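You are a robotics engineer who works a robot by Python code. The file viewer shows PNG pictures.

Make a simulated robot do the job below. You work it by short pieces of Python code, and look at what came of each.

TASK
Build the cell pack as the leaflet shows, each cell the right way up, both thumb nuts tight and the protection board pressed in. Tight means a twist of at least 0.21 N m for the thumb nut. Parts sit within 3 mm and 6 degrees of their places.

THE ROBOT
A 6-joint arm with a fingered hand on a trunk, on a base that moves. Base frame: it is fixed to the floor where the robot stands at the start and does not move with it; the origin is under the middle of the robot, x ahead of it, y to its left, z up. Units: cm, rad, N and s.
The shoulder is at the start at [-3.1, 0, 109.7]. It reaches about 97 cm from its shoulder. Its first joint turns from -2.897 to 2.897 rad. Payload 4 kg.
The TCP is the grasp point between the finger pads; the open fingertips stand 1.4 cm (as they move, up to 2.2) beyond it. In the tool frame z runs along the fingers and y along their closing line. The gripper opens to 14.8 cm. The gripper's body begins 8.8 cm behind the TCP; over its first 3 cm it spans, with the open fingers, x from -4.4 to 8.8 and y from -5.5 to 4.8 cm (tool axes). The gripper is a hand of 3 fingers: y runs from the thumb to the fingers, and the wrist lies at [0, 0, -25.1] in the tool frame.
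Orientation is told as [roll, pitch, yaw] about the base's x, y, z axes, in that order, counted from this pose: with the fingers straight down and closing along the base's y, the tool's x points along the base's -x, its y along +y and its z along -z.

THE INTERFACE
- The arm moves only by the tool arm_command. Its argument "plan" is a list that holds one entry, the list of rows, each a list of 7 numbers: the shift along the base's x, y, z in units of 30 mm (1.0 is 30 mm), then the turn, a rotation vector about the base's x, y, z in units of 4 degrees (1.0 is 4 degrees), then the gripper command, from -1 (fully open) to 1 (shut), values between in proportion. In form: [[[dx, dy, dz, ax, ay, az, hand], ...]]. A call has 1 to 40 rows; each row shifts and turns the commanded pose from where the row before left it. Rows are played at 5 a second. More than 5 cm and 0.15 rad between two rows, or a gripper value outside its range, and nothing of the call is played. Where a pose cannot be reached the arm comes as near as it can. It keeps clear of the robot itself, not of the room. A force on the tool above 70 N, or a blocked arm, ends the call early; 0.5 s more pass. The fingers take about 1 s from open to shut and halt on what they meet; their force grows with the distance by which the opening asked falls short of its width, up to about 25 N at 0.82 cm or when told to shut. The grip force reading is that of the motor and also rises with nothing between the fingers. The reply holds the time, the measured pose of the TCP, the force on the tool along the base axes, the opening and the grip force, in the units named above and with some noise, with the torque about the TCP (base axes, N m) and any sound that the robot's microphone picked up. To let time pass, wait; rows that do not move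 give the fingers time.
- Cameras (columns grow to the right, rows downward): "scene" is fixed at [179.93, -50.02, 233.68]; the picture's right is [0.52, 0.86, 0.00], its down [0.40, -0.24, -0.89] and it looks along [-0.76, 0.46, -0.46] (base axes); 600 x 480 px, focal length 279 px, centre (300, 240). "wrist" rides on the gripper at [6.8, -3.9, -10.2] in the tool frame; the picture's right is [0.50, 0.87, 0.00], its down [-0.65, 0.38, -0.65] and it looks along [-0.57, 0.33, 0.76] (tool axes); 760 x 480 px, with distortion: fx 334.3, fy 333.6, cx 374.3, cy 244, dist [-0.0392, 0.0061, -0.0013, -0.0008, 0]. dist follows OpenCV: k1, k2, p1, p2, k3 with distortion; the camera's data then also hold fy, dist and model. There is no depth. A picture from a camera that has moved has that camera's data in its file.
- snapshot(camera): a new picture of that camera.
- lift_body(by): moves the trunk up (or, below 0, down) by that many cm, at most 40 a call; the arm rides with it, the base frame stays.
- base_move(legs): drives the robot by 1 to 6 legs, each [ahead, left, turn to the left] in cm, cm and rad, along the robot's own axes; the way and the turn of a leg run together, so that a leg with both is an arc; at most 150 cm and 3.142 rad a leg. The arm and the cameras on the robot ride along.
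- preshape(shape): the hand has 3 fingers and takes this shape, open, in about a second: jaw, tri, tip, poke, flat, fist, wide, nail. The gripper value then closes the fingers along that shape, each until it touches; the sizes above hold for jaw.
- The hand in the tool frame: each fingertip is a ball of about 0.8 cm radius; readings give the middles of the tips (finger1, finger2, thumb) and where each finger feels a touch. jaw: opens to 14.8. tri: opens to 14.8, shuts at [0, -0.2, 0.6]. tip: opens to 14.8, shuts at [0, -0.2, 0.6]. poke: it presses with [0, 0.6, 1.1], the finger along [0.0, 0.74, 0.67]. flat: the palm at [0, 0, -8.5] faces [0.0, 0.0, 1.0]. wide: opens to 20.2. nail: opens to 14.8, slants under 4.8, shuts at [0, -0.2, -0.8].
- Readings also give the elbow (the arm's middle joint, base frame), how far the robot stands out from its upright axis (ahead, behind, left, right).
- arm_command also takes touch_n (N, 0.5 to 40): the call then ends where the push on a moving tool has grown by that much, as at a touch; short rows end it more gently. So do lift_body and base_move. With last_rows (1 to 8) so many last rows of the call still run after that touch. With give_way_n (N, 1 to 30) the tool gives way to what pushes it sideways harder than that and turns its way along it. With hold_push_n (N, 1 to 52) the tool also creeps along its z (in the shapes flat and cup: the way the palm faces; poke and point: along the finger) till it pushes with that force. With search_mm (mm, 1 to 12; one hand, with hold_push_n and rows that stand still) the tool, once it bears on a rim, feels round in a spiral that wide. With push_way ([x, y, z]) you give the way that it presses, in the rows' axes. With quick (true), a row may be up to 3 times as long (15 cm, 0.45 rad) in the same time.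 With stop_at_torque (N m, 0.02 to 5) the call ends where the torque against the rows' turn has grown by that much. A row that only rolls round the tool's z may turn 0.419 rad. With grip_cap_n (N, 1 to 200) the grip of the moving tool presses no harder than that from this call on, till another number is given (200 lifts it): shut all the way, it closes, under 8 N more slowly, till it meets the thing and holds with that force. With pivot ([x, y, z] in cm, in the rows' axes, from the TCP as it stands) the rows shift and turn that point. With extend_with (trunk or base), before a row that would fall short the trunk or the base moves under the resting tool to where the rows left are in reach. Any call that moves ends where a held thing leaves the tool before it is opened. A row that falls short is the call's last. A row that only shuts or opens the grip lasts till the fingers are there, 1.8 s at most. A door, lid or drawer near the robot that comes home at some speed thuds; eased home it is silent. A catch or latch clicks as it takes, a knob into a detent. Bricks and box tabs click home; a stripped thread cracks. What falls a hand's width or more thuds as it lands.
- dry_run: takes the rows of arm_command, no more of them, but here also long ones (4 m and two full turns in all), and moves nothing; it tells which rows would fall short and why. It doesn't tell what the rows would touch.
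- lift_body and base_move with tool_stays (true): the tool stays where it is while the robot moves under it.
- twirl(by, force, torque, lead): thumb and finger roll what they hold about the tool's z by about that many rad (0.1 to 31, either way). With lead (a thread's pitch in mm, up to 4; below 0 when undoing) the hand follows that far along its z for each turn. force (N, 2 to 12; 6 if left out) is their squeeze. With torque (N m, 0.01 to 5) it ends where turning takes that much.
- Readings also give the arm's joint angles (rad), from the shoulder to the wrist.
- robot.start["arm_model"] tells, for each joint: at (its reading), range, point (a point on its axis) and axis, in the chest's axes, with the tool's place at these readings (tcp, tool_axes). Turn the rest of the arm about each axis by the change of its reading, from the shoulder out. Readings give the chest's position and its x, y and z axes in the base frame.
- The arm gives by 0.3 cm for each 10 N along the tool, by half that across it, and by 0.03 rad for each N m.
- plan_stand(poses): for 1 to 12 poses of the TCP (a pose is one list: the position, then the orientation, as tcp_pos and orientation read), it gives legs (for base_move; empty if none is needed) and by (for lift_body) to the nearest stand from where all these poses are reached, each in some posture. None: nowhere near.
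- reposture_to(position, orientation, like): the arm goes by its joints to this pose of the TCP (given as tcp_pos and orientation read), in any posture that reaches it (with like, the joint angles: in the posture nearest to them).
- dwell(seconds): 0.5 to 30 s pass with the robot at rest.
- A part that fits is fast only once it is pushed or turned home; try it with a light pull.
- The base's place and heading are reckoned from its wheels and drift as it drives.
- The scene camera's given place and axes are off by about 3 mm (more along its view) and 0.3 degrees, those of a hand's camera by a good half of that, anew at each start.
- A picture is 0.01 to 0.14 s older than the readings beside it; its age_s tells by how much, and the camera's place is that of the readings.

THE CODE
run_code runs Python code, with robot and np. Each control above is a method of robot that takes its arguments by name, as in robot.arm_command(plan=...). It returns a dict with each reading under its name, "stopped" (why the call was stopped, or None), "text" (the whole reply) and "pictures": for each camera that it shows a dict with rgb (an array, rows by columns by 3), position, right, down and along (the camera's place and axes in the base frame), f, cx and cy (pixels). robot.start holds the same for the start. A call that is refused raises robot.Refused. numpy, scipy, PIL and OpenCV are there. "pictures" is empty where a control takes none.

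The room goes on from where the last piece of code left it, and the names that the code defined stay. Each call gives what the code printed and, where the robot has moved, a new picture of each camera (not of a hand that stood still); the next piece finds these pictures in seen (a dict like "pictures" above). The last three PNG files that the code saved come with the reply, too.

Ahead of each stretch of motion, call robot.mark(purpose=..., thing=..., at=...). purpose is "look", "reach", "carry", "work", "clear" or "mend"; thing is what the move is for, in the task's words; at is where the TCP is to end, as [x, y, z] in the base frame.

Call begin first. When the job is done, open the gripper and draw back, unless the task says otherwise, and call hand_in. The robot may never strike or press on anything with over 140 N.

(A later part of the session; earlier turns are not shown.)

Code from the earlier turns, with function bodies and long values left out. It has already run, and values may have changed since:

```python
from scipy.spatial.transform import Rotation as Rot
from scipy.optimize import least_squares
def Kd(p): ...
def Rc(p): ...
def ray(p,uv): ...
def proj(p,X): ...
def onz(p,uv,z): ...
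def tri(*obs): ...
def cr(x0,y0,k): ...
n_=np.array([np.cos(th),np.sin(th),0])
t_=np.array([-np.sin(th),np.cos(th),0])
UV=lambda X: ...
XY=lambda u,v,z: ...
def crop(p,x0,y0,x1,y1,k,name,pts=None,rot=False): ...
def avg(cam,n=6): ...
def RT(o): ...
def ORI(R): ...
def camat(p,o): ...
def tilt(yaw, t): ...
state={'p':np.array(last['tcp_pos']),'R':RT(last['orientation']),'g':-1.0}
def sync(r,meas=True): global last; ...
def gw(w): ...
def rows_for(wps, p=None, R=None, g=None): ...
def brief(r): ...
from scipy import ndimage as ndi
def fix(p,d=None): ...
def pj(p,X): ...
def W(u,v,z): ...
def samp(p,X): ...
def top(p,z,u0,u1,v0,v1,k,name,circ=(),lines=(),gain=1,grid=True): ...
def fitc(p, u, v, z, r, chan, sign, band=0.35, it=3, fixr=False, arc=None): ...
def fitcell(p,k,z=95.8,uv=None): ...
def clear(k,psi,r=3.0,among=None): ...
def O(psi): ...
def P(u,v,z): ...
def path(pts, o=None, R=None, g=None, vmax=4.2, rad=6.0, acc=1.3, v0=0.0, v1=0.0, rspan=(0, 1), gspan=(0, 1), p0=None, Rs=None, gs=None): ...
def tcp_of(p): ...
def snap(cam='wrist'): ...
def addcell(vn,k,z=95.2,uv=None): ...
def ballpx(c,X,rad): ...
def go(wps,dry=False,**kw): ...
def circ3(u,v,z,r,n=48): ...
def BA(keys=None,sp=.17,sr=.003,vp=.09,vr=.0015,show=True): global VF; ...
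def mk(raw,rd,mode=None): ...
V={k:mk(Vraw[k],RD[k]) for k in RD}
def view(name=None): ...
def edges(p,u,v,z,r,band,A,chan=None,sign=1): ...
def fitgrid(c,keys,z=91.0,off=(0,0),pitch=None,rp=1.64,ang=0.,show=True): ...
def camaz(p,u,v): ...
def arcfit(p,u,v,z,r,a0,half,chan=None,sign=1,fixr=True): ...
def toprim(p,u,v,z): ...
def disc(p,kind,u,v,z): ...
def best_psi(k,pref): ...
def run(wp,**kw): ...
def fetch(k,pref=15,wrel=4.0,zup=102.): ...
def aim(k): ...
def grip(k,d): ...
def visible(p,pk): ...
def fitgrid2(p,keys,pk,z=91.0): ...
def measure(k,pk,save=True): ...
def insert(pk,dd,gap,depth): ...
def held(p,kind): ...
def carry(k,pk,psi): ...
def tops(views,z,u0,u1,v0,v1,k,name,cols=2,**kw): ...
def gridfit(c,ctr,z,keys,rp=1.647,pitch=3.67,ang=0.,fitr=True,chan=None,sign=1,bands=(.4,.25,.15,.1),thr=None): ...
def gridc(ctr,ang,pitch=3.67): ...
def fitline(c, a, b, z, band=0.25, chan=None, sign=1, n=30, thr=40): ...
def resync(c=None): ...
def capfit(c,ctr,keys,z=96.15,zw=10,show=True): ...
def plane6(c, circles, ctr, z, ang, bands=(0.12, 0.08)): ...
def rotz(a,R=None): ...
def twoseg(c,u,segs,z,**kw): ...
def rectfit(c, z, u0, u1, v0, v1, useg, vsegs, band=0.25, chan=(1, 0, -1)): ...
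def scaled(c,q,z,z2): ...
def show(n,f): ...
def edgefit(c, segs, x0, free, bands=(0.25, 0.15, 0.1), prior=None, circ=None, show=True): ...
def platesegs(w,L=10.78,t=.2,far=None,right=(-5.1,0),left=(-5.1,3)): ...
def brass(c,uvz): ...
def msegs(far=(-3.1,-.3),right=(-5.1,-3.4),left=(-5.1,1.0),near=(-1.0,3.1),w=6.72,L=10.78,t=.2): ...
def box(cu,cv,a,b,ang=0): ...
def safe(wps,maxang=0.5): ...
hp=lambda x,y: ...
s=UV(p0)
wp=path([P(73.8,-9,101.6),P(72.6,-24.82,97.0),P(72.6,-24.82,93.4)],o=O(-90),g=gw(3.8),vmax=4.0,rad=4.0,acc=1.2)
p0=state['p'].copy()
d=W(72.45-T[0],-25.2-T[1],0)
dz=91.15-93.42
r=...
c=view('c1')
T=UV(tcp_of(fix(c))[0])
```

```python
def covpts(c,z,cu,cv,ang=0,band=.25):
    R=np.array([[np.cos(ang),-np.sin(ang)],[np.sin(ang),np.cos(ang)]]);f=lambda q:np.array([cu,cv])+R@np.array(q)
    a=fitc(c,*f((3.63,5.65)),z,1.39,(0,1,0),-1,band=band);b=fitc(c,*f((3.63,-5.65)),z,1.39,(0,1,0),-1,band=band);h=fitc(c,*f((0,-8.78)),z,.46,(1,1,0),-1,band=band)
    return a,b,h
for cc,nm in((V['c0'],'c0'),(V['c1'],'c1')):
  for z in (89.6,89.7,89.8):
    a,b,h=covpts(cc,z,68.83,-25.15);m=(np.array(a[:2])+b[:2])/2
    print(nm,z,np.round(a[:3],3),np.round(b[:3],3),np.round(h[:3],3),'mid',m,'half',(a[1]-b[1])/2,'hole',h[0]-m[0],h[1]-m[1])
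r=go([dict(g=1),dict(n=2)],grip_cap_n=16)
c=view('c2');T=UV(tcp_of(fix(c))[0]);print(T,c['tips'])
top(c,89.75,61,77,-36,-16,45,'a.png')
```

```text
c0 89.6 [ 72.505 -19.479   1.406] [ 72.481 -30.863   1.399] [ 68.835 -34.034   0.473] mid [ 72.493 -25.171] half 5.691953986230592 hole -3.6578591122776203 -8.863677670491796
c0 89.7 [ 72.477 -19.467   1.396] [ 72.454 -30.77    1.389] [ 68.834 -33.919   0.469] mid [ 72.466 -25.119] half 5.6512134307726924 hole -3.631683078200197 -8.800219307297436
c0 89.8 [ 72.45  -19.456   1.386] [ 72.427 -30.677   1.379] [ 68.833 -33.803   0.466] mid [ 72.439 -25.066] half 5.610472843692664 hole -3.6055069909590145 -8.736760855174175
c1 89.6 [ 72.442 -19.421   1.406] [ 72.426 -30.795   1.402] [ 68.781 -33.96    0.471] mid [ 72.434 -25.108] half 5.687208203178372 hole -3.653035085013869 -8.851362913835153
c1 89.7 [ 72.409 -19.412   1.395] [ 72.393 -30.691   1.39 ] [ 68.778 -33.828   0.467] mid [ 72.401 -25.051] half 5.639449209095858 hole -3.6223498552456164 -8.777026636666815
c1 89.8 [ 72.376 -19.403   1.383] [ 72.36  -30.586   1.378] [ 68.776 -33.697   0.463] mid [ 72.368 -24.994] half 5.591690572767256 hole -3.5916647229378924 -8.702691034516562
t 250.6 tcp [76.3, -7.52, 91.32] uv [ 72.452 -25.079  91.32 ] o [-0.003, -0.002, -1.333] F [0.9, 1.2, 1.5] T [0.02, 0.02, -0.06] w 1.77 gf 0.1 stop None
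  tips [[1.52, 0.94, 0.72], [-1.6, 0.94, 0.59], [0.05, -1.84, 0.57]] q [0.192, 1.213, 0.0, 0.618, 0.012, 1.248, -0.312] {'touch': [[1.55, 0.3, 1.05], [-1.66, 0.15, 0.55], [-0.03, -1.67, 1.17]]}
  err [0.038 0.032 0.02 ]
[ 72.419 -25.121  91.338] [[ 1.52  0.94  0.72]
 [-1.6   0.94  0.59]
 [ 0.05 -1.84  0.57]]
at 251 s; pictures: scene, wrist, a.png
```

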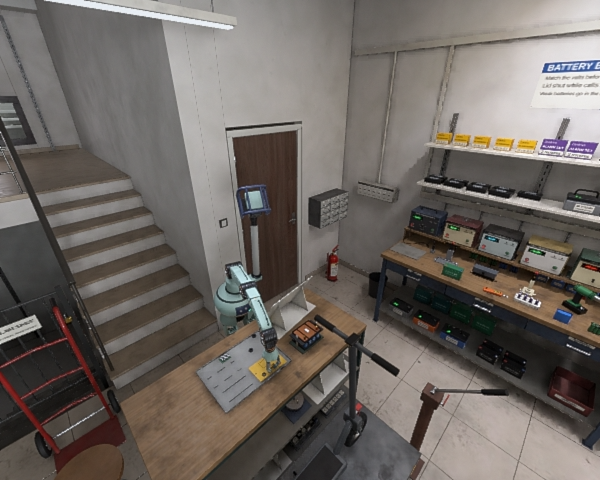

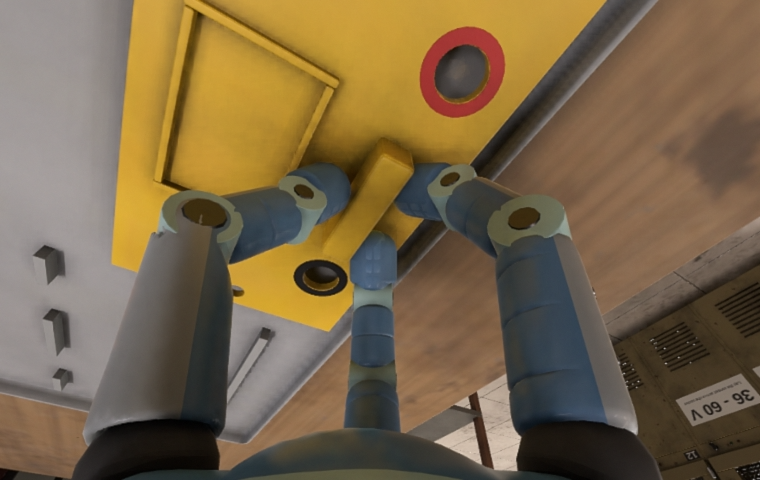

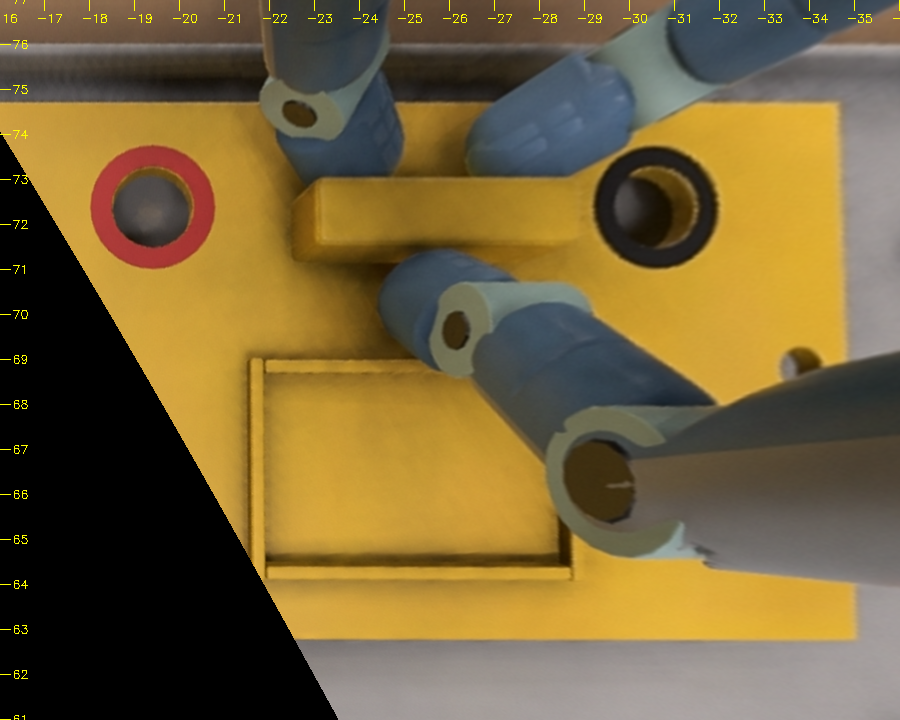

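```python
r=go([dict(n=4)])
print(r['text'])
```

```text
t 251.9 tcp [76.41, -7.67, 91.24] uv [ 72.524 -25.251  91.24 ] o [-0.005, -0.002, -1.333] F [0.7, -1.0, 0.2] T [0.02, 0.06, 0.01] w 1.56 gf 15.2 stop None
  tips [[0.41, 0.75, 0.54], [-0.83, 0.7, 0.3], [0.05, -1.84, 0.57]] q [0.192, 1.215, 0.0, 0.618, 0.01, 1.248, -0.314] {'touch': [[0.3, 0.3, 0.57], [-0.56, 0.28, 0.27], [-0.04, -1.28, 0.56]]}
  err [ 0.111 -0.14  -0.06 ]
clock: 251.9
tcp_pos: [76.41, -7.67, 91.24]
orientation: [-0.005, -0.002, -1.333]
ft_force: [0.7, -1.0, 0.2]
mean force: [0.45, 0.32, 2.02]
ft_torque: [0.02, 0.06, 0.01]
width: 1.56
grip_force: 15.2
shape: jaw
fingertips: [[0.41, 0.75, 0.54], [-0.83, 0.7, 0.3], [0.05, -1.84, 0.57]]
touch: [[0.3, 0.3, 0.57], [-0.56, 0.28, 0.27], [-0.04, -1.28, 0.56]]
joint angles: [0.192, 1.215, 0.0, 0.618, 0.01, 1.248, -0.314]
elbow: [42.54, -4.91, 123.7]
joints allow a turn about the tool's z of: [3.316, -2.618]
trunk travel left (down, up): [-31.6, 0.1]
robot x, y, heading: [6.4, -2.03, 0.113]
stands out: [73.9, 26.0, 34.9, 26.0]
chest position: [2.73, -2.79, 117.1]
chest axes: [[0.9908, 0.1167, -0.0691], [-0.117, 0.9931, 0.0], [0.0687, 0.0081, 0.9976]]
stops so far: 1
at 252 s; pictures: scene, wrist
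```

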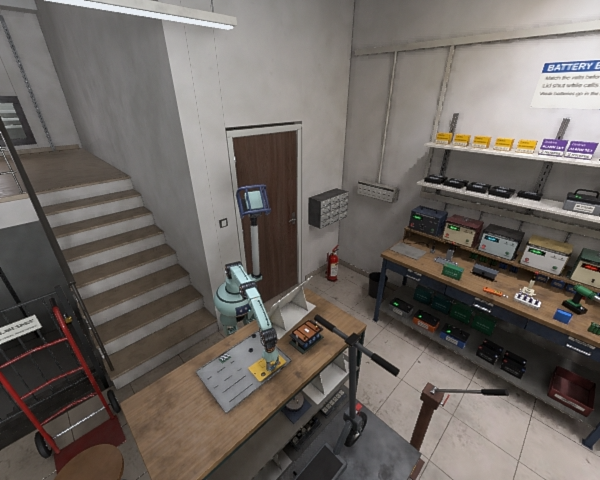

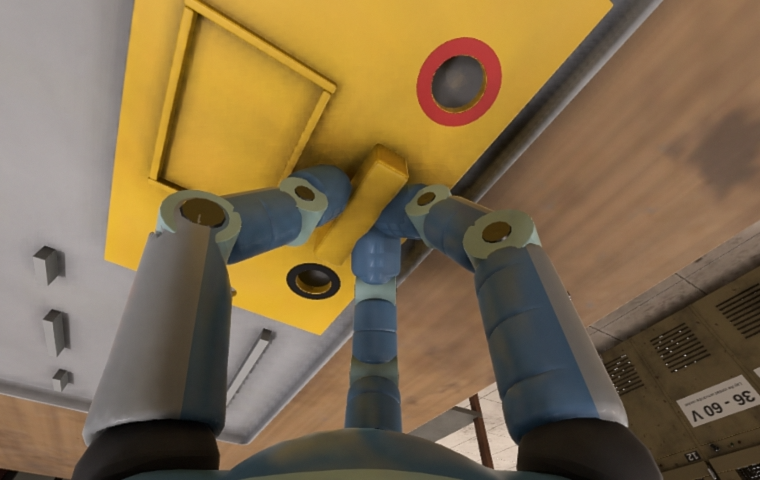

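```python
c1=V['c1'];z0=89.71
YB=(1,1,-2)
a,b,h=covpts(c1,z0,68.78,-25.05);print(a[:3],b[:3],h[:3])
for nm,A,B in [('far L',(74.8,-18),(74.8,-23)),('far R',(74.8,-31),(74.8,-34)),('near',(62.75,-23),(62.75,-30)),('right',(68,-34.85),(74.5,-34.85))]:
    print(nm,fitline(c1,A,B,z0,band=.3,chan=YB,sign=1 if nm in('near',) else -1) if 0 else fitline(c1,A,B,z0,band=.3))
c=view('c3');T=UV(tcp_of(fix(c))[0]);print(T)
top(c,z0,61,77,-36,-14,45,'a.png')
top(c1,z0,61,77,-36,-14,45,'b.png')
```

```text
(np.float64(72.40538775805341), np.float64(-19.41083072431415), np.float64(1.3933354152336237)) (np.float64(72.38954693568708), np.float64(-30.68017728080003), np.float64(1.388680499264738)) (np.float64(68.77818608888997), np.float64(-33.815097019925474), np.float64(0.4666440186758513))
far L (array([ 74.782, -20.5  ]), np.float64(-0.0006100100431542637), 30, 0.003811719352457536)
far R (array([ 74.761, -32.5  ]), np.float64(0.006069878427707842), 30, 0.005409901101237357)
near (array([ 62.818, -26.5  ]), np.float64(-0.002617221500930245), 30, 0.0010970767494702174)
right (array([ 71.25 , -34.841]), np.float64(0.0005600900946886147), 30, 0.004572379666751158)
[ 72.424 -25.237  91.254]
at 252 s; pictures: a.png, b.png
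```

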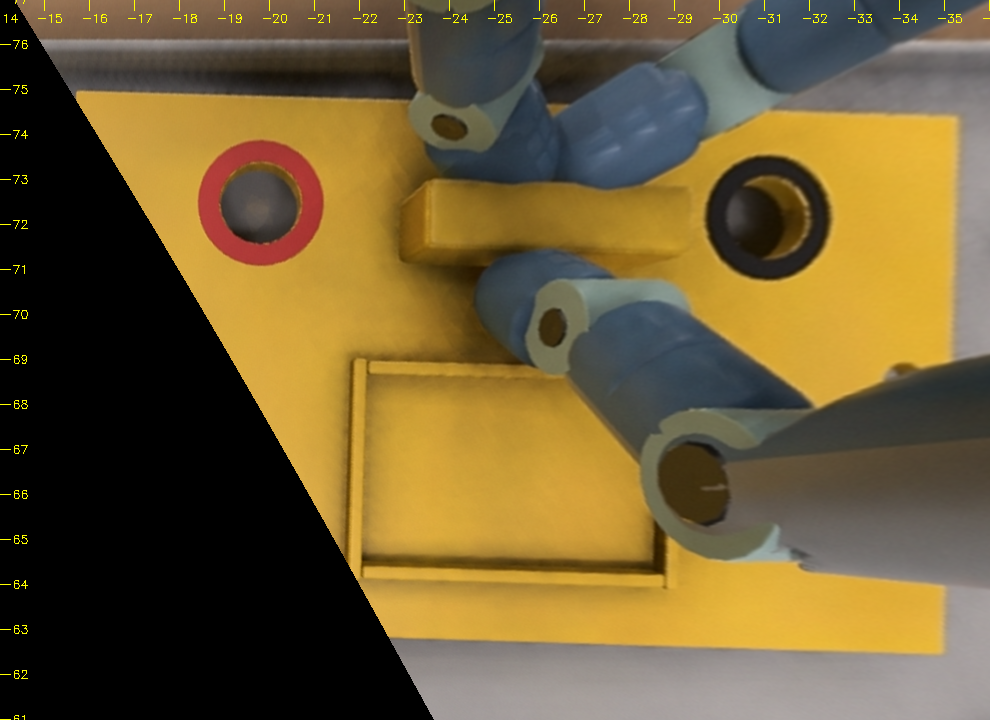

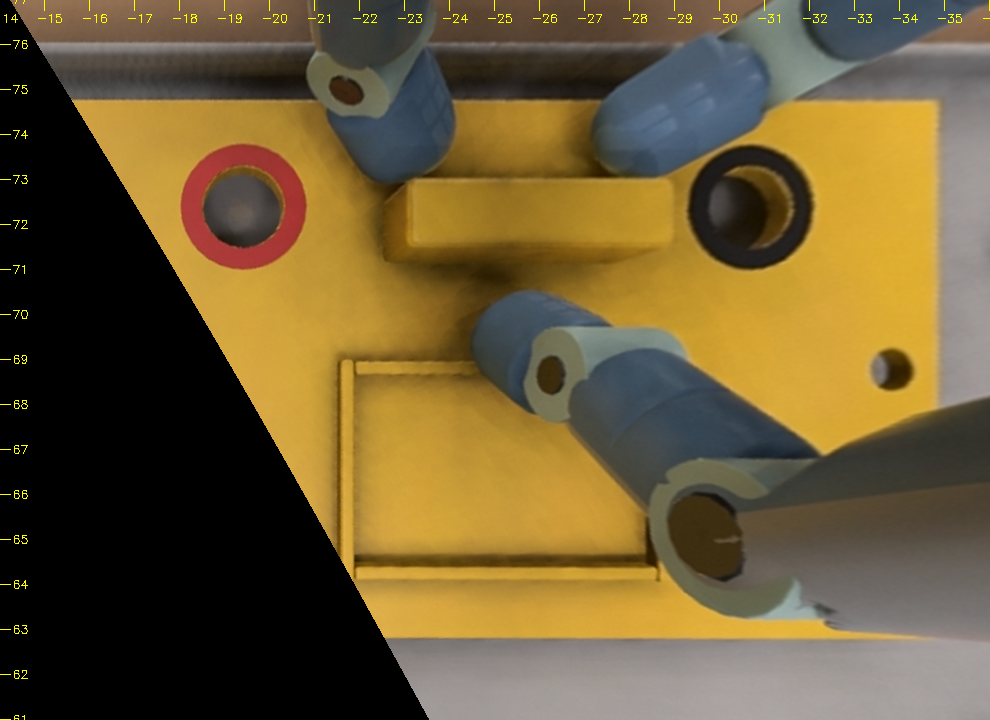

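```python
def covfit(c,x0,free=(0,1,2,3,4,5),bands=(.3,.15,.1),show=True,segs=None,rings=((3.61,5.635,1.391),(3.61,-5.635,1.391))):
    free=list(free);p=fix(c);x=np.array(x0,float)
    segs=segs or [((5.98,8.5),(5.98,2.5)),((5.98,-7),(5.98,-9.5)),((-5.98,1.5),(-5.98,-5.5)),((-5.98,-7),(-5.98,-9.5)),((.5,-9.795),(5.7,-9.795))]
    S=[];N=[];I_=[]
    for i,(A,B) in enumerate(segs):
        A=np.array(A);B=np.array(B);L=np.linalg.norm(B-A);t=(B-A)/L;nn=np.array([-t[1],t[0]]);nn*=np.sign(nn@(A+B));n=int(L*4)+2
        S.append(A+(B-A)*np.linspace(0,1,n)[:,None]);N.append(np.tile(nn,(n,1)));I_+=[i]*n
    for j,(u,v,rr) in enumerate(rings):
        a=np.linspace(0,2*np.pi,36,endpoint=False);e=np.c_[np.cos(a),np.sin(a)];S.append([u,v]+rr*e);N.append(-e);I_+=[len(segs)+j]*36
    S=np.concatenate(S);N=np.concatenate(N);I_=np.array(I_);S=np.c_[S,0*S[:,0]];N=np.c_[N,0*N[:,0]]
    Tw=lambda x,Q:(lambda Y:W(Y[...,0],Y[...,1],Y[...,2]))(Q@Rot.from_rotvec(x[3:6]).as_matrix().T+x[:3])
    for band in bands:
        rs=np.linspace(-band,band,41);X=Tw(x,S[:,None]+rs[None,:,None]*N[:,None]);I=samp(p,X)
        G0=ndi.gaussian_filter1d(I,1.5,axis=1,order=1,mode='nearest');G=np.linalg.norm(G0,axis=2)*((G0@np.array([.5,1,-1.5]))<0)
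        j0=G.argmax(1);j=np.clip(j0,1,39);i=np.arange(len(S));a,b,cc_=G[i,j-1],G[i,j],G[i,j+1]
        re=rs[j]+(rs[1]-rs[0])*np.clip(.5*(a-cc_)/(a-2*b+cc_-1e-9),-1,1);q0=pj(p,X[:,20])
        ok=(j0>1)&(j0<39)&(b/(rs[1]-rs[0])>100)&(q0[:,1]>3)&(q0[:,0]>3)&(q0[:,0]<756)
        q=pj(p,Tw(x,S+re[:,None]*N))[ok];Tt=np.cross(N,[0,0,1.])
        tt=(pj(p,Tw(x,S+.05*Tt))-pj(p,Tw(x,S-.05*Tt)))[ok];tt/=np.linalg.norm(tt,axis=1)[:,None];nn=np.c_[-tt[:,1],tt[:,0]]
        def res(y):
            xx=x.copy();xx[free]=y;return ((pj(p,Tw(xx,S[ok]))-q)*nn).sum(1)
        s=least_squares(res,x[free],loss='cauchy',f_scale=.3);x[free]=s.x
    if show: print('cover',x[:3],x[3:]*1000,[(int((I_[ok]==k).sum()),round(float(np.median(s.fun[I_[ok]==k])),2)) if (I_[ok]==k).any() else 0 for k in range(I_.max()+1)])
    return x
xc1=covfit(V['c1'],[68.79,-25.045,89.71,0,0,0]);xc0=covfit(V['c0'],[68.83,-25.1,89.71,0,0,0])
xc3=covfit(c,[68.7,-25.35,89.71,0,0,-.028])
robot.mark(purpose='carry',thing='cover',at=list(P(74.8,5.9,99.6)))
s=UV(state['p'])
r=run(safe([dict(p=P(s[0],s[1],s[2]+.5)),dict(p=P(s[0],s[1],s[2]+1.5)),dict(p=P(s[0]-.05,s[1]+.1,s[2]+3)),dict(p=P(s[0]-.15,s[1]+.4,s[2]+4.2))]))
T3=T.copy();c=view('c4');T=UV(tcp_of(fix(c))[0]);print(T,c['tips'])
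x=xc3.copy();x[:3]+=T-T3;xc4=covfit(c,x,bands=(.6,.4,.2,.1));print(xc4[:3]-T,xc3[:3]-T3)
```

```text
cover [ 68.788 -25.039  89.701] [-0.516 -2.332 -1.559] [(23, 0.04), (12, 0.09), (30, -0.02), (12, 0.06), (22, -0.06), (36, -0.09), (36, 0.03)]
cover [ 68.847 -25.09   89.728] [-0.418 -4.938 -1.973] [(24, 0.06), (12, 0.08), (30, -0.0), (6, 1.0), (22, 0.02), (36, -0.06), (36, 0.12)]
cover [ 68.714 -25.318  89.703] [ -0.616  -4.599 -29.527] [(26, 0.04), (12, 0.12), (30, -0.02), (12, 0.07), (22, -0.03), (36, -0.08), (36, 0.07)]
t 253.1 tcp [76.28, -7.31, 95.42] uv [ 72.481 -24.87   95.42 ] o [-0.002, -0.002, -1.333] F [-0.3, 0.5, -1.1] T [0.0, 0.01, -0.01] w 1.4 gf 16.3 stop None
  tips [[0.33, 0.66, 0.54], [-0.9, 0.5, 0.31], [-0.02, -1.92, 0.63]] q [0.188, 1.145, 0.0, 0.637, 0.01, 1.293, -0.309] {'touch': [[0.24, 0.17, 0.7], [-0.65, 0.17, 0.5], [0.04, -1.43, 0.61]]}
  err [ 0.218 -0.159 -0.08 ]
[ 72.365 -24.859  95.456] [[ 0.33  0.66  0.54]
 [-0.9   0.5   0.31]
 [-0.02 -1.92  0.63]]
cover [ 68.617 -24.799  93.638] [ 18.023 -75.49  -77.759] [(26, 0.03), (12, -0.02), (30, -0.03), (12, 0.18), (21, -0.05), (36, -0.09), (36, 0.05)]
[-3.748  0.06  -1.817] [-3.709 -0.081 -1.552]
at 253 s; pictures: scene, wrist
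```

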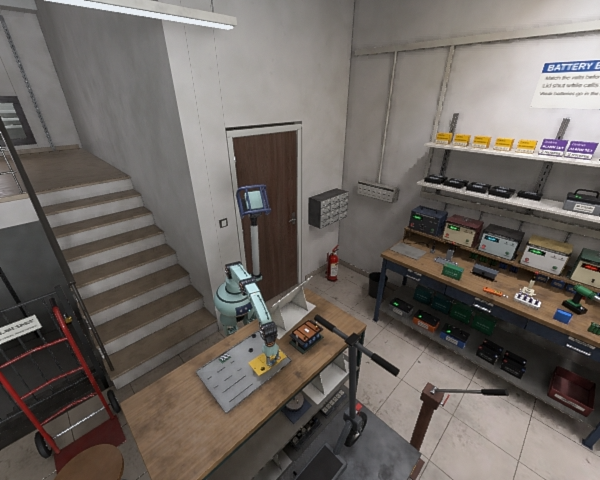

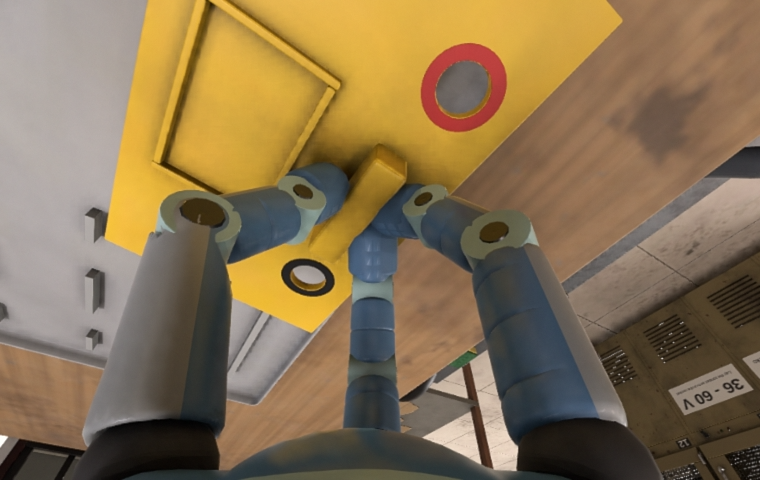

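```python
for k in ['h7','h8','h9','r4','r5','m4','m5','k2','k4','k5','k6']:
    cc=V[k];print(k,np.round(UV(tcp_of(fix(cc))[0]),2))
tops([V['h9'],V['r4'],V['r5'],V['m4'],V['m5'],V['k6']],97.52,64,79,-5,17,22,'a.png',cols=3,gain=1.7)
tops([V['h4'],V['h5'],V['h9'],V['r4'],V['m4'],V['m5']],99.05,68.5,74,-5.5,-0.5,80,'b.png',cols=3,gain=1.5)
```

```text
h7 [ 69.8    5.72 100.34]
h8 [ 69.69   5.57 100.35]
h9 [69.71  5.73 97.64]
r4 [ 74.65  11.51 100.53]
r5 [74.52 11.4  98.87]
m4 [70.7   5.78 99.81]
m5 [70.61  5.74 97.98]
k2 [ 74.61   0.34 100.64]
k4 [ 74.59  -0.06 100.33]
k5 [74.79  0.08 98.93]
k6 [ 74.36  -0.61 102.34]
at 253 s; pictures: a.png, b.png
```

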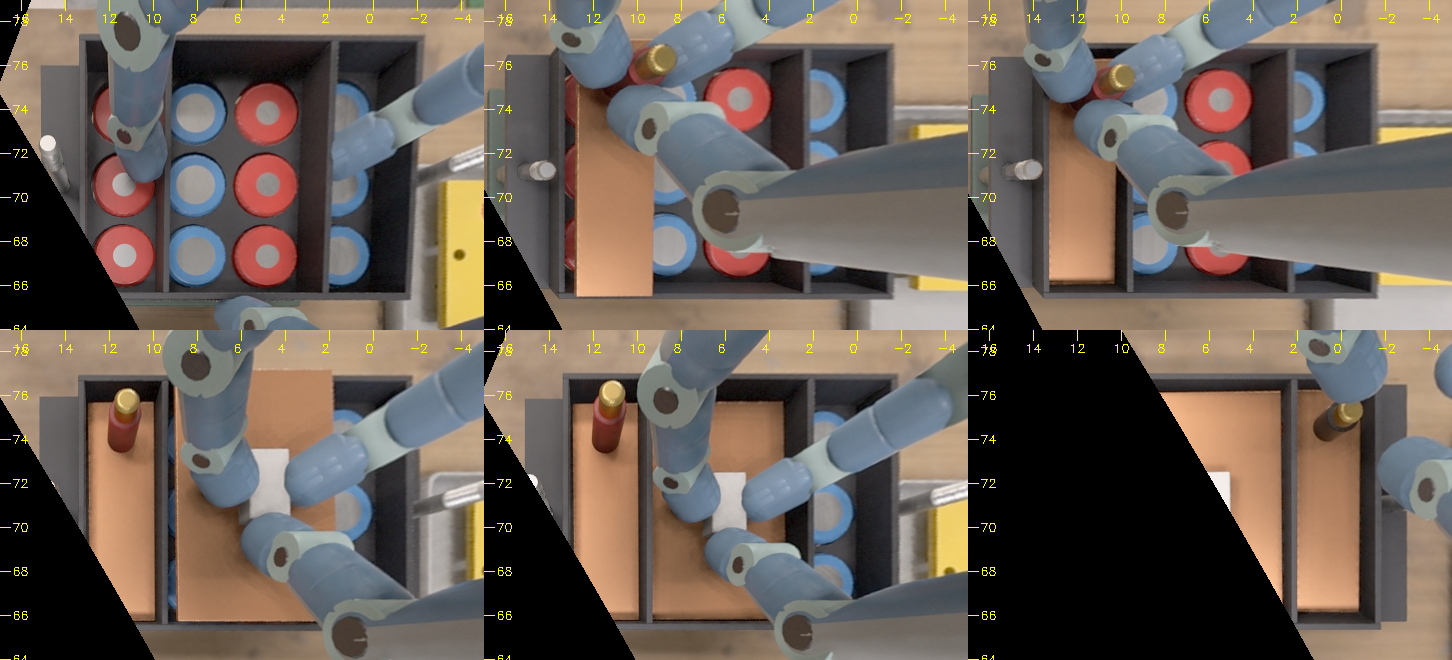

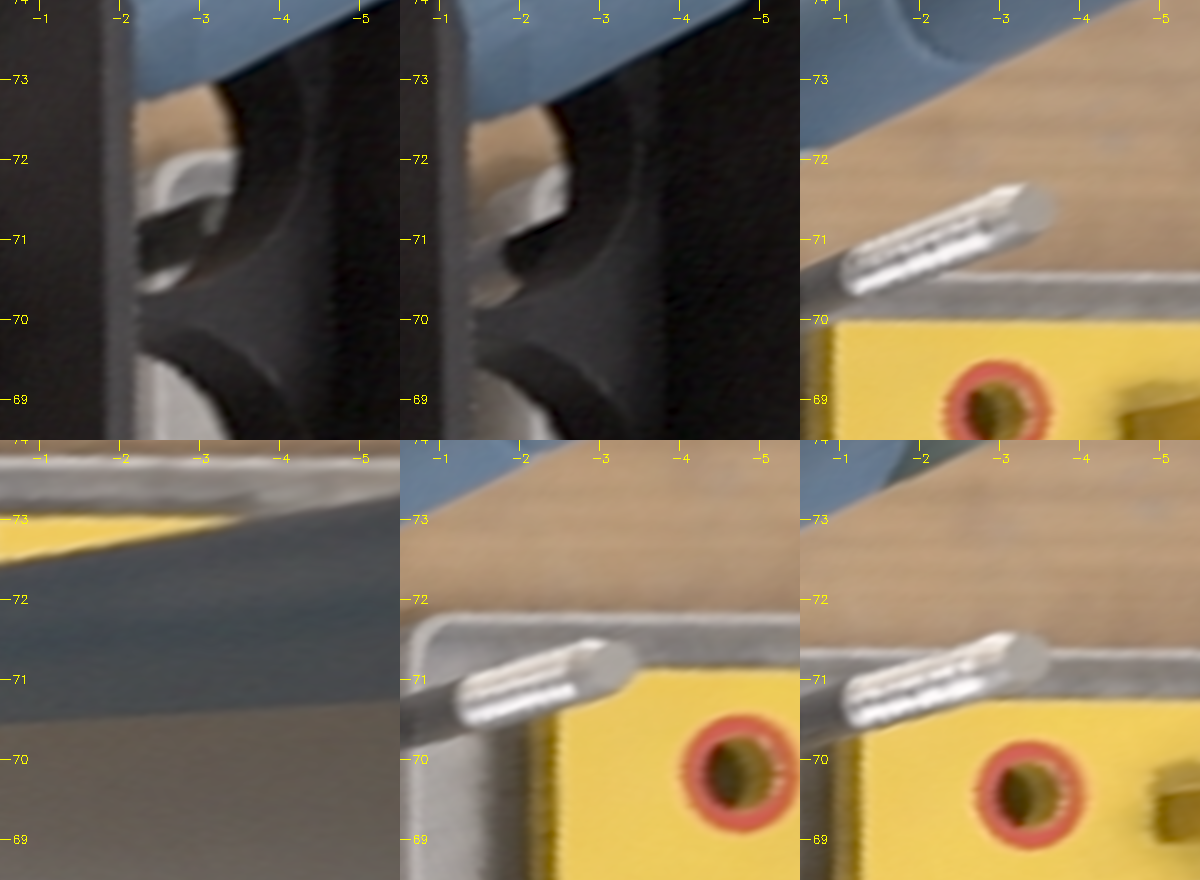

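```python
A_,B_=5.82,7.6
hs2=[((-A_,-7,0),(-A_,-4,0),None,1),((-A_,-3,0),(-A_,3,0),None,1),((A_,-7.3,0),(A_,-4.4,0),None,1),((A_,-3,0),(A_,0,0),None,1),((A_,4,0),(A_,7.3,0),None,1),((-4,-B_,0),(2,-B_,0),None,1),((3,-B_,0),(5.5,-B_,0),None,1),((-2,B_,0),(2.5,B_,0),None,1),((3,B_,0),(5.6,B_,0),None,1)]
for k in ['r4','r5','m4','m5','k2','k4','k5','k6']:
    print(k,end=' ')
    try: edgefit(V[k],hs2,[71.17,5.78,97.5,0,0,0],[0,1,2,5] if k[0] in 'rm' else [0,1,5],bands=(.2,.12,.08))
    except Exception as e: print(e)
obsL=[];obsR=[]
for k,uv in [('h9',(71.2,14.6)),('r4',(71.2,14.6)),('r5',(71.2,14.6))]:
    pass
tops([V['h9'],V['r4'],V['r5']],99.15,69.5,73,12.8,16.3,120,'a.png',cols=3,gain=1)
tops([V['h9'],V['m4'],V['m5']],99.15,69.5,73,-4.8,-1.3,120,'b.png',cols=3,gain=1)
```

```text
r4 pose [71.208  5.717 97.502] [ 0.    0.   -0.68] | px [(15, -0.15), (30, -0.03), (14, 0.12), (15, 0.16), (14, 0.38), (3, -0.5), (12, -0.59), (22, 0.03), (11, 0.21)]
r5 pose [71.233  5.695 97.493] [ 0.     0.    -0.475] | px [(15, -0.08), (30, -0.06), (14, 0.09), (15, 0.11), (15, 0.16), (5, -0.51), (12, -0.5), (22, 0.03), (9, 0.66)]
m4 pose [71.135  5.588 97.53 ] [ 0.     0.    -0.172] | px [(5, -0.13), (30, 0.21), (14, -0.32), (7, -0.34), (16, -0.2), (30, 0.35), (2, 0.09), (18, -0.19), (12, -0.09)]
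m5 pose [71.185  5.796 97.554] [0.    0.    0.233] | px [(11, 0.41), (30, 0.05), (14, -0.24), (15, -0.22), (16, 0.04), (28, 0.42), (6, -0.39), (18, -0.04), (12, -0.05)]
k2 pose [71.189  5.692 97.5  ] [ 0.   0.  -5.3] | px [(15, -0.2), (1, -0.37), (12, -0.1), (15, 0.08), (1, -0.14), (28, 0.01), (9, -0.43), 0, 0]
k4 pose [71.205  5.844 97.5  ] [  0.      0.    -29.238] | px [(13, -0.49), 0, (11, 0.73), (15, 0.22), 0, (13, -0.1), (10, 0.07), 0, 0]
k5 pose [71.255  5.736 97.5  ] [ 0.     0.    -0.277] | px [(15, -0.81), 0, (14, 0.25), (15, 0.28), 0, (29, 0.18), (9, -1.43), 0, 0]
k6 pose [71.209  5.8   97.5  ] [ 0.    0.   -2.46] | px [(15, -0.22), 0, (6, 0.31), (15, 0.15), 0, (30, 0.16), (11, -0.42), 0, 0]
at 253 s; pictures: a.png, b.png
```

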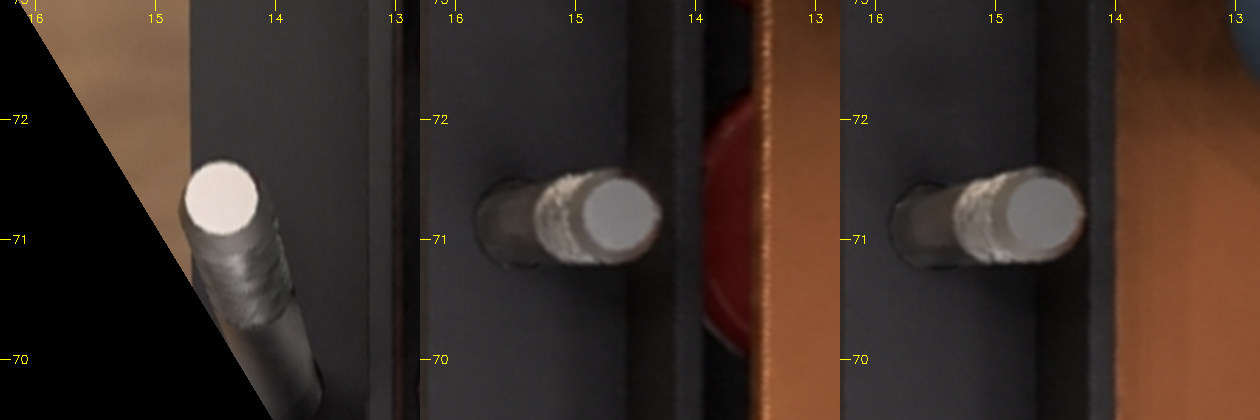

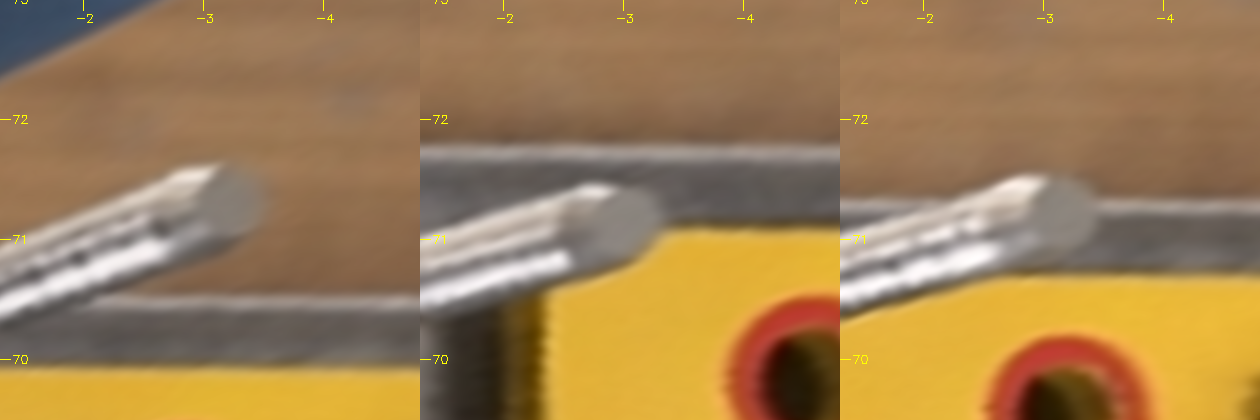

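```python
MU=np.c_[n_,t_,[0,0,1.]]   # UV axes -> base
def hand_for(c,x,xt):
    # tool pose (as read) that brings the held part from pose x to pose xt; returns commanded p,R
    Tp,Tr=tcp_of(fix(c));dR=MU@Rot.from_rotvec(xt[3:]).as_matrix()@Rot.from_rotvec(x[3:]).as_matrix().T@MU.T
    newp=MU@np.array(xt[:3])+dR@(Tp-MU@np.array(x[:3]))
    return state['p']+newp-Tp,dR@state['R'],newp
pc,Rc_,pn=hand_for(c,xc4,np.array([71.2,5.78,100.55,0,-.025,0]))
print(UV(pc),UV(pn),ORI(Rc_))
e=UV(pn)
wp=path([P(72.0,-22,102.8),P(74,-6,103.0),P(e[0],e[1],102.8),pn],R=Rc_,vmax=3.4,rad=4.0,acc=0.9,rspan=(0.05,.8))
for w in wp: print(np.round(UV(w['p']),1),end=' ')
r=run(safe(wp))
T4=T.copy();c=view('c5');T=UV(tcp_of(fix(c))[0]);print(T,c['tips'])
xc5=covfit(c,[71.2+T[0]-e[0],5.78+T[1]-e[1],100.55+T[2]-e[2],0,-.025,0],bands=(.6,.4,.2,.1))
```

```text
[ 74.925   6.195 102.218] [ 75.027   6.046 102.174] [-0.054 -0.019 -1.255]
[ 72.2 -24.5  96.1] [ 72.2 -24.   97.5] [ 72.1 -23.1  99.7] [ 72.2 -21.  102.1] [ 72.5 -17.8 102.9] [ 72.9 -14.5 102.9] [ 73.4 -11.1 102.9] [ 73.8  -7.8 103. ] [ 74.1  -4.5 103. ] [ 74.4  -1.2 102.9] [ 74.7   2.  102.9] [ 74.9   4.3 102.8] [ 75.    5.7 102.5] [ 75.    6.  102.2] Traceback (most recent call last):
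  File "code122", line 12, in <module>
    r=run(safe(wp))
  File "code37", line 9, in run
    assert 'every row' in q['text'],q['text']
           ^^^^^^^^^^^^^^^^^^^^^^^^
AssertionError: would fall short: row 13 (row 13: the arm is stretched; short by 1.4 cm and 0.0 rad; no clear posture reaches the last pose from here; it does with the base 10.0 cm ahead and 0.0 to the left; it does with the tool turned by [0.087, -0.244, 0.0] rad about the base axes; with extend_with the robot looks for a place from which the rows are in reach)
fingertips at the last pose, as now bent (base frame): [[72.1, 23.7, 101.6], [72.3, 22.5, 101.8], [69.8, 22.6, 101.6]]
at 253 s; pictures: scene, wrist
```

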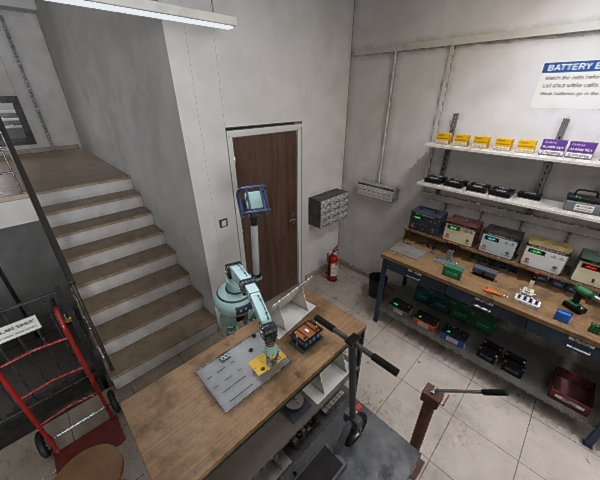

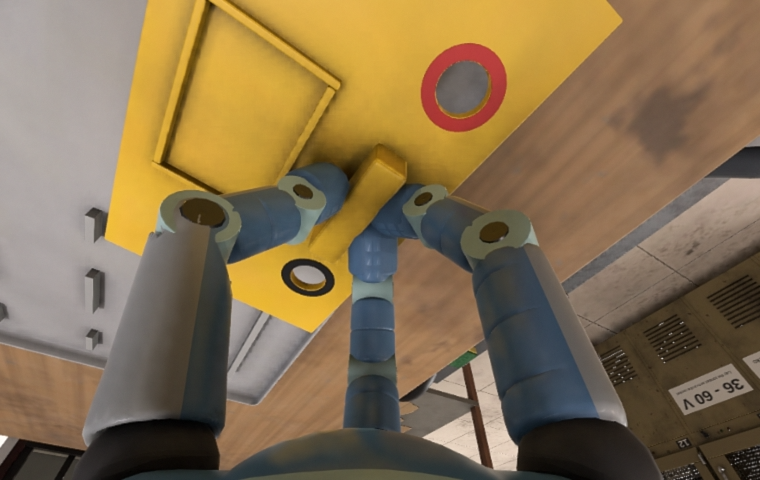

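```python
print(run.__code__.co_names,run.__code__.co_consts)
def tryp(wp):
    q=go(wp,dry=True);return q['text']
for ry in (-.075,-.06,-.05,-.04,-.03):
  for zt in (100.55,):
    pc,Rc_,pn=hand_for(c,xc4,np.array([71.2,5.78,zt,0,ry,0]));e=UV(pn)
    wp=path([P(72.0,-22,102.8),P(74,-6,103.0),P(e[0],e[1],102.7),pn],R=Rc_,vmax=3.4,rad=4.0,acc=0.9,rspan=(0.05,.8))
    print(ry,np.round(e,2),tryp(wp)[:150].replace('\n',' | '))
print(UV(state['p']))
```

```text
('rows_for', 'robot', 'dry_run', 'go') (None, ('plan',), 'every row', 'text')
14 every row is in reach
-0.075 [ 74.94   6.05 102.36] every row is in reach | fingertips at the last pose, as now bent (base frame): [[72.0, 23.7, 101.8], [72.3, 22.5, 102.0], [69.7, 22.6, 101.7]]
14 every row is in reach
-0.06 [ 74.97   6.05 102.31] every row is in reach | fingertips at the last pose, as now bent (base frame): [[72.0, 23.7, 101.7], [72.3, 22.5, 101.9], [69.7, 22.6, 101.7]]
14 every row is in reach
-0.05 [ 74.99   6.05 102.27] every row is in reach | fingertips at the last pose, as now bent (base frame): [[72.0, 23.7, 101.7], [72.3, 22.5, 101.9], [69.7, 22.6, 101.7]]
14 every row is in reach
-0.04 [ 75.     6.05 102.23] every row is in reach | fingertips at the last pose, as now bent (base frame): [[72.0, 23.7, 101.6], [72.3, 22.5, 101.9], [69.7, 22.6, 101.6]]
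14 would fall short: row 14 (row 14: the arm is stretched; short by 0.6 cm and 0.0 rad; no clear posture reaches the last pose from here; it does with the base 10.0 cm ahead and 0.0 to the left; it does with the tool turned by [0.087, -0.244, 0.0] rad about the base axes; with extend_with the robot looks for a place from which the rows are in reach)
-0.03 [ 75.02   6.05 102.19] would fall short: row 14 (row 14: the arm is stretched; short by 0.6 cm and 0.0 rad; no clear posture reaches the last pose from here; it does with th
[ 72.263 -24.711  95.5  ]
at 253 s; pictures: scene, wrist
```

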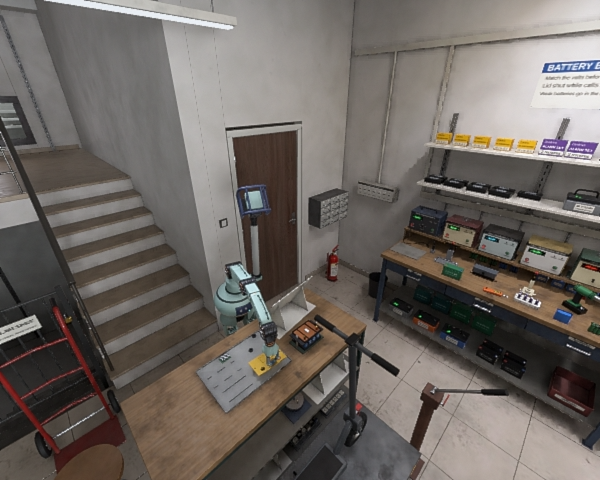

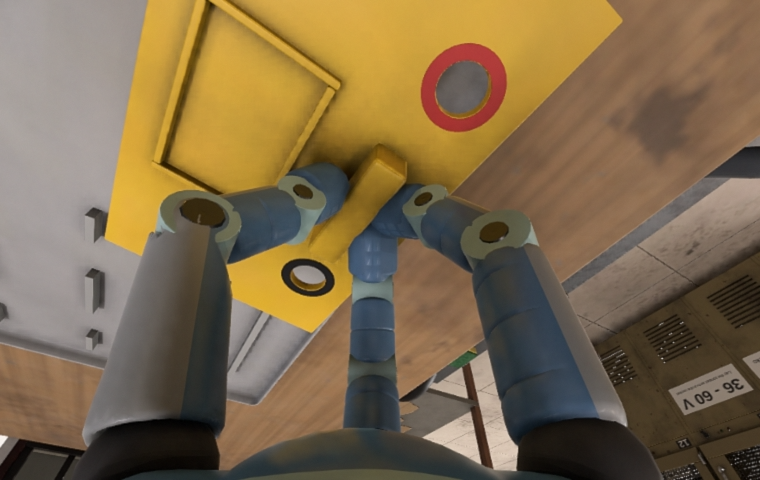

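```python
pc,Rc_,pn=hand_for(c,xc4,np.array([71.2,5.78,100.5,0,-.052,0]));e=UV(pn)
wp=path([P(72.0,-22,102.8),P(74,-6,103.0),P(e[0],e[1],102.7),pn],R=Rc_,vmax=3.4,rad=4.0,acc=0.9,rspan=(0.05,.8))
r=run(safe(wp))
T4=T.copy();c=view('c5');T=UV(tcp_of(fix(c))[0]);print(T,c['tips'])
xc5=covfit(c,[71.2+T[0]-e[0],5.78+T[1]-e[1],100.5+T[2]-e[2],0,-.052,0],bands=(.6,.4,.2,.1))
top(c,99.1,63,79,-5,15,45,'a.png')
```

```text
t 256.3 tcp [71.61, 23.2, 102.08] uv [ 75.044   5.888 102.08 ] o [-0.026, -0.016, -1.263] F [1.0, 0.2, -1.9] T [0.02, -0.03, -0.01] w 1.57 gf 15.9 stop None
  tips [[0.28, 0.51, 0.45], [-1.0, 0.4, 0.31], [-0.02, -1.92, 0.63]] q [-0.262, 1.159, 0.0, 0.419, -0.031, 1.525, 0.072] {'touch': [[0.26, 0.1, 0.65], [-0.77, 0.03, 0.56], [-0.08, -1.42, 0.67]]}
  err [ 0.062 -0.158 -0.147]
[ 74.964   5.865 102.149] [[ 0.28  0.51  0.45]
 [-1.    0.4   0.31]
 [-0.02 -1.92  0.63]]
cover [ 71.116   5.667 100.499] [ 13.617 -34.685 -25.918] [(26, 0.03), (12, 0.08), (30, 0.0), (12, 0.05), (20, -0.07), (36, -0.02), (36, 0.06)]
at 256 s; pictures: scene, wrist, a.png
```

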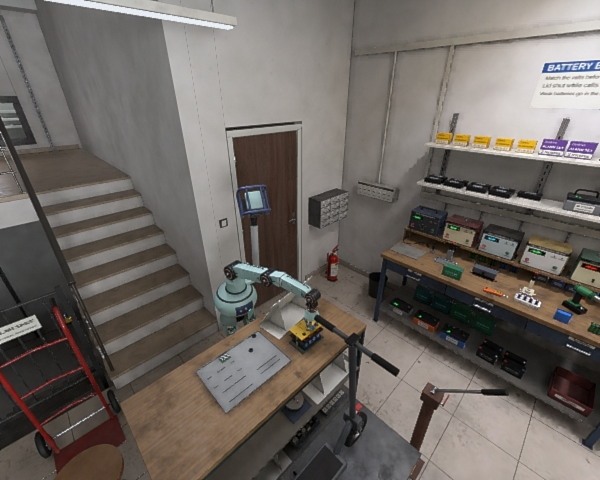

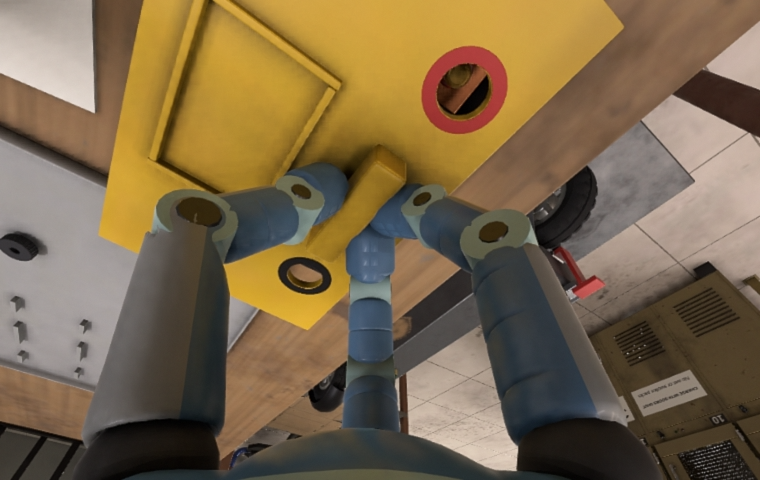

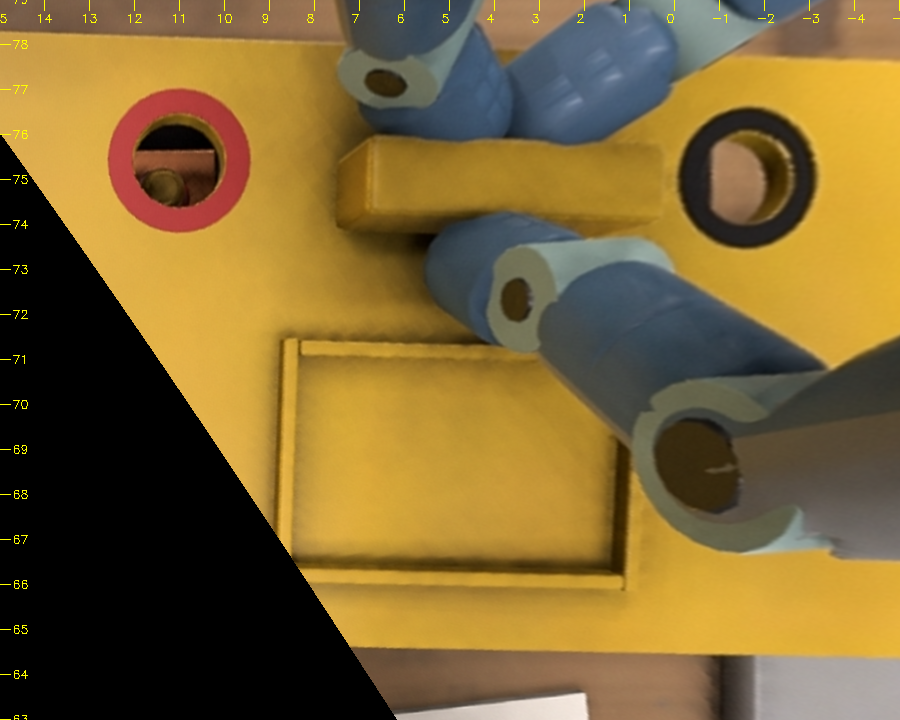

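```python
for k in ('m4','m5'):
    f=fitc(V[k],74.75,11.35,99.05,.33,(1,1,0),1,band=.15);print(k,np.round(f[:4],3),np.round(brass(V[k],(74.75,11.35,99.05))[:4],3))
tops([V['m4'],V['m5'],c],99.05,73.3,76.3,9.8,12.8,140,'a.png',cols=3,gain=1.6)
c=view('c5b');x=covfit(c,xc5)
```

```text
m4 [74.741 11.366  0.407  0.01 ] [74.691 11.349  0.45   0.011]
m5 [74.846 11.349  0.409  0.013] [74.798 11.323  0.45   0.015]
cover [ 71.116   5.667 100.499] [ 13.632 -34.653 -25.933] [(26, 0.05), (12, 0.07), (30, 0.04), (12, 0.04), (20, -0.03), (36, -0.03), (36, 0.05)]
at 256 s; pictures: a.png
```

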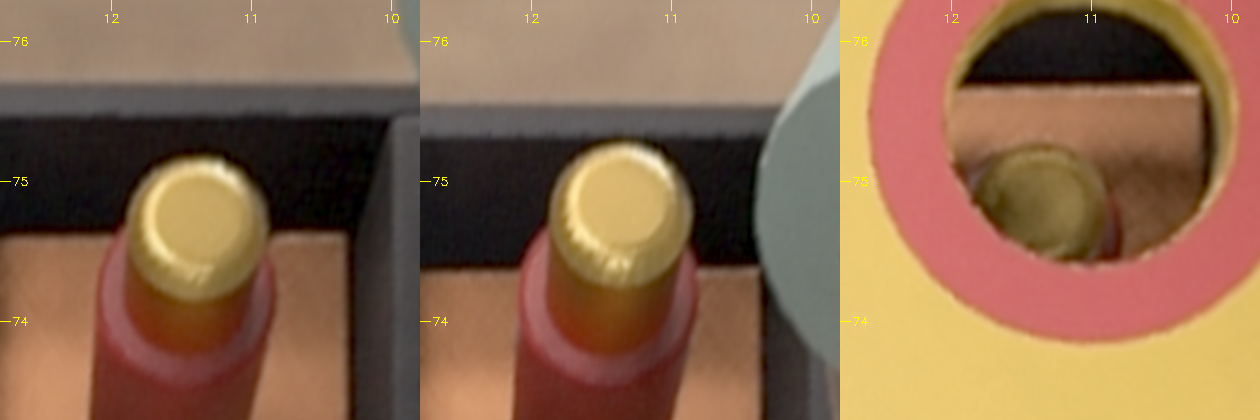

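```python
xt=np.array([71.2,5.78,99.95,0,xc5[4],0])
pc,Rc_,pn=hand_for(c,xc5,xt)
mid=Rot.from_rotvec(.6*Rot.from_matrix(Rc_@state['R'].T).as_rotvec()).as_matrix()@state['R']
r=run(safe([dict(p=state['p']+.6*(pc-state['p'])+[0,0,.1],R=mid),dict(p=pc,R=Rc_)]),touch_n=2.5)
if r['stopped']: sync(r)
c=view('c6');T=UV(tcp_of(fix(c))[0]);print(T,c['tips'])
xc6=covfit(c,xt,bands=(.4,.2,.1))
top(c,99.05,73.3,76.3,9.8,12.8,140,'a.png',gain=1.6)
```

```text
t 257.3 tcp [71.63, 23.51, 101.66] uv [ 75.135   6.185 101.66 ] o [-0.029, -0.034, -1.238] F [-0.7, 0.5, -1.3] T [0.04, -0.04, 0.03] w 1.57 gf 16.4 stop None
  tips [[0.28, 0.51, 0.45], [-1.0, 0.4, 0.31], [-0.02, -1.92, 0.63]] q [-0.271, 1.189, 0.0, 0.374, -0.052, 1.543, 0.058] {'touch': [[0.32, 0.02, 0.64], [-0.78, -0.05, 0.57], [0.04, -1.41, 0.66]]}
  err [ 0.076 -0.096 -0.014]
[ 75.09    6.137 101.653] [[ 0.28  0.51  0.45]
 [-1.    0.4   0.31]
 [-0.02 -1.92  0.63]]
cover [ 71.249   5.821 100.01 ] [ -3.015 -34.2    -3.063] [(26, 0.03), (12, 0.06), (30, 0.0), (12, 0.02), (20, -0.03), (36, -0.06), (36, 0.08)]
at 257 s; pictures: scene, wrist, a.png
```

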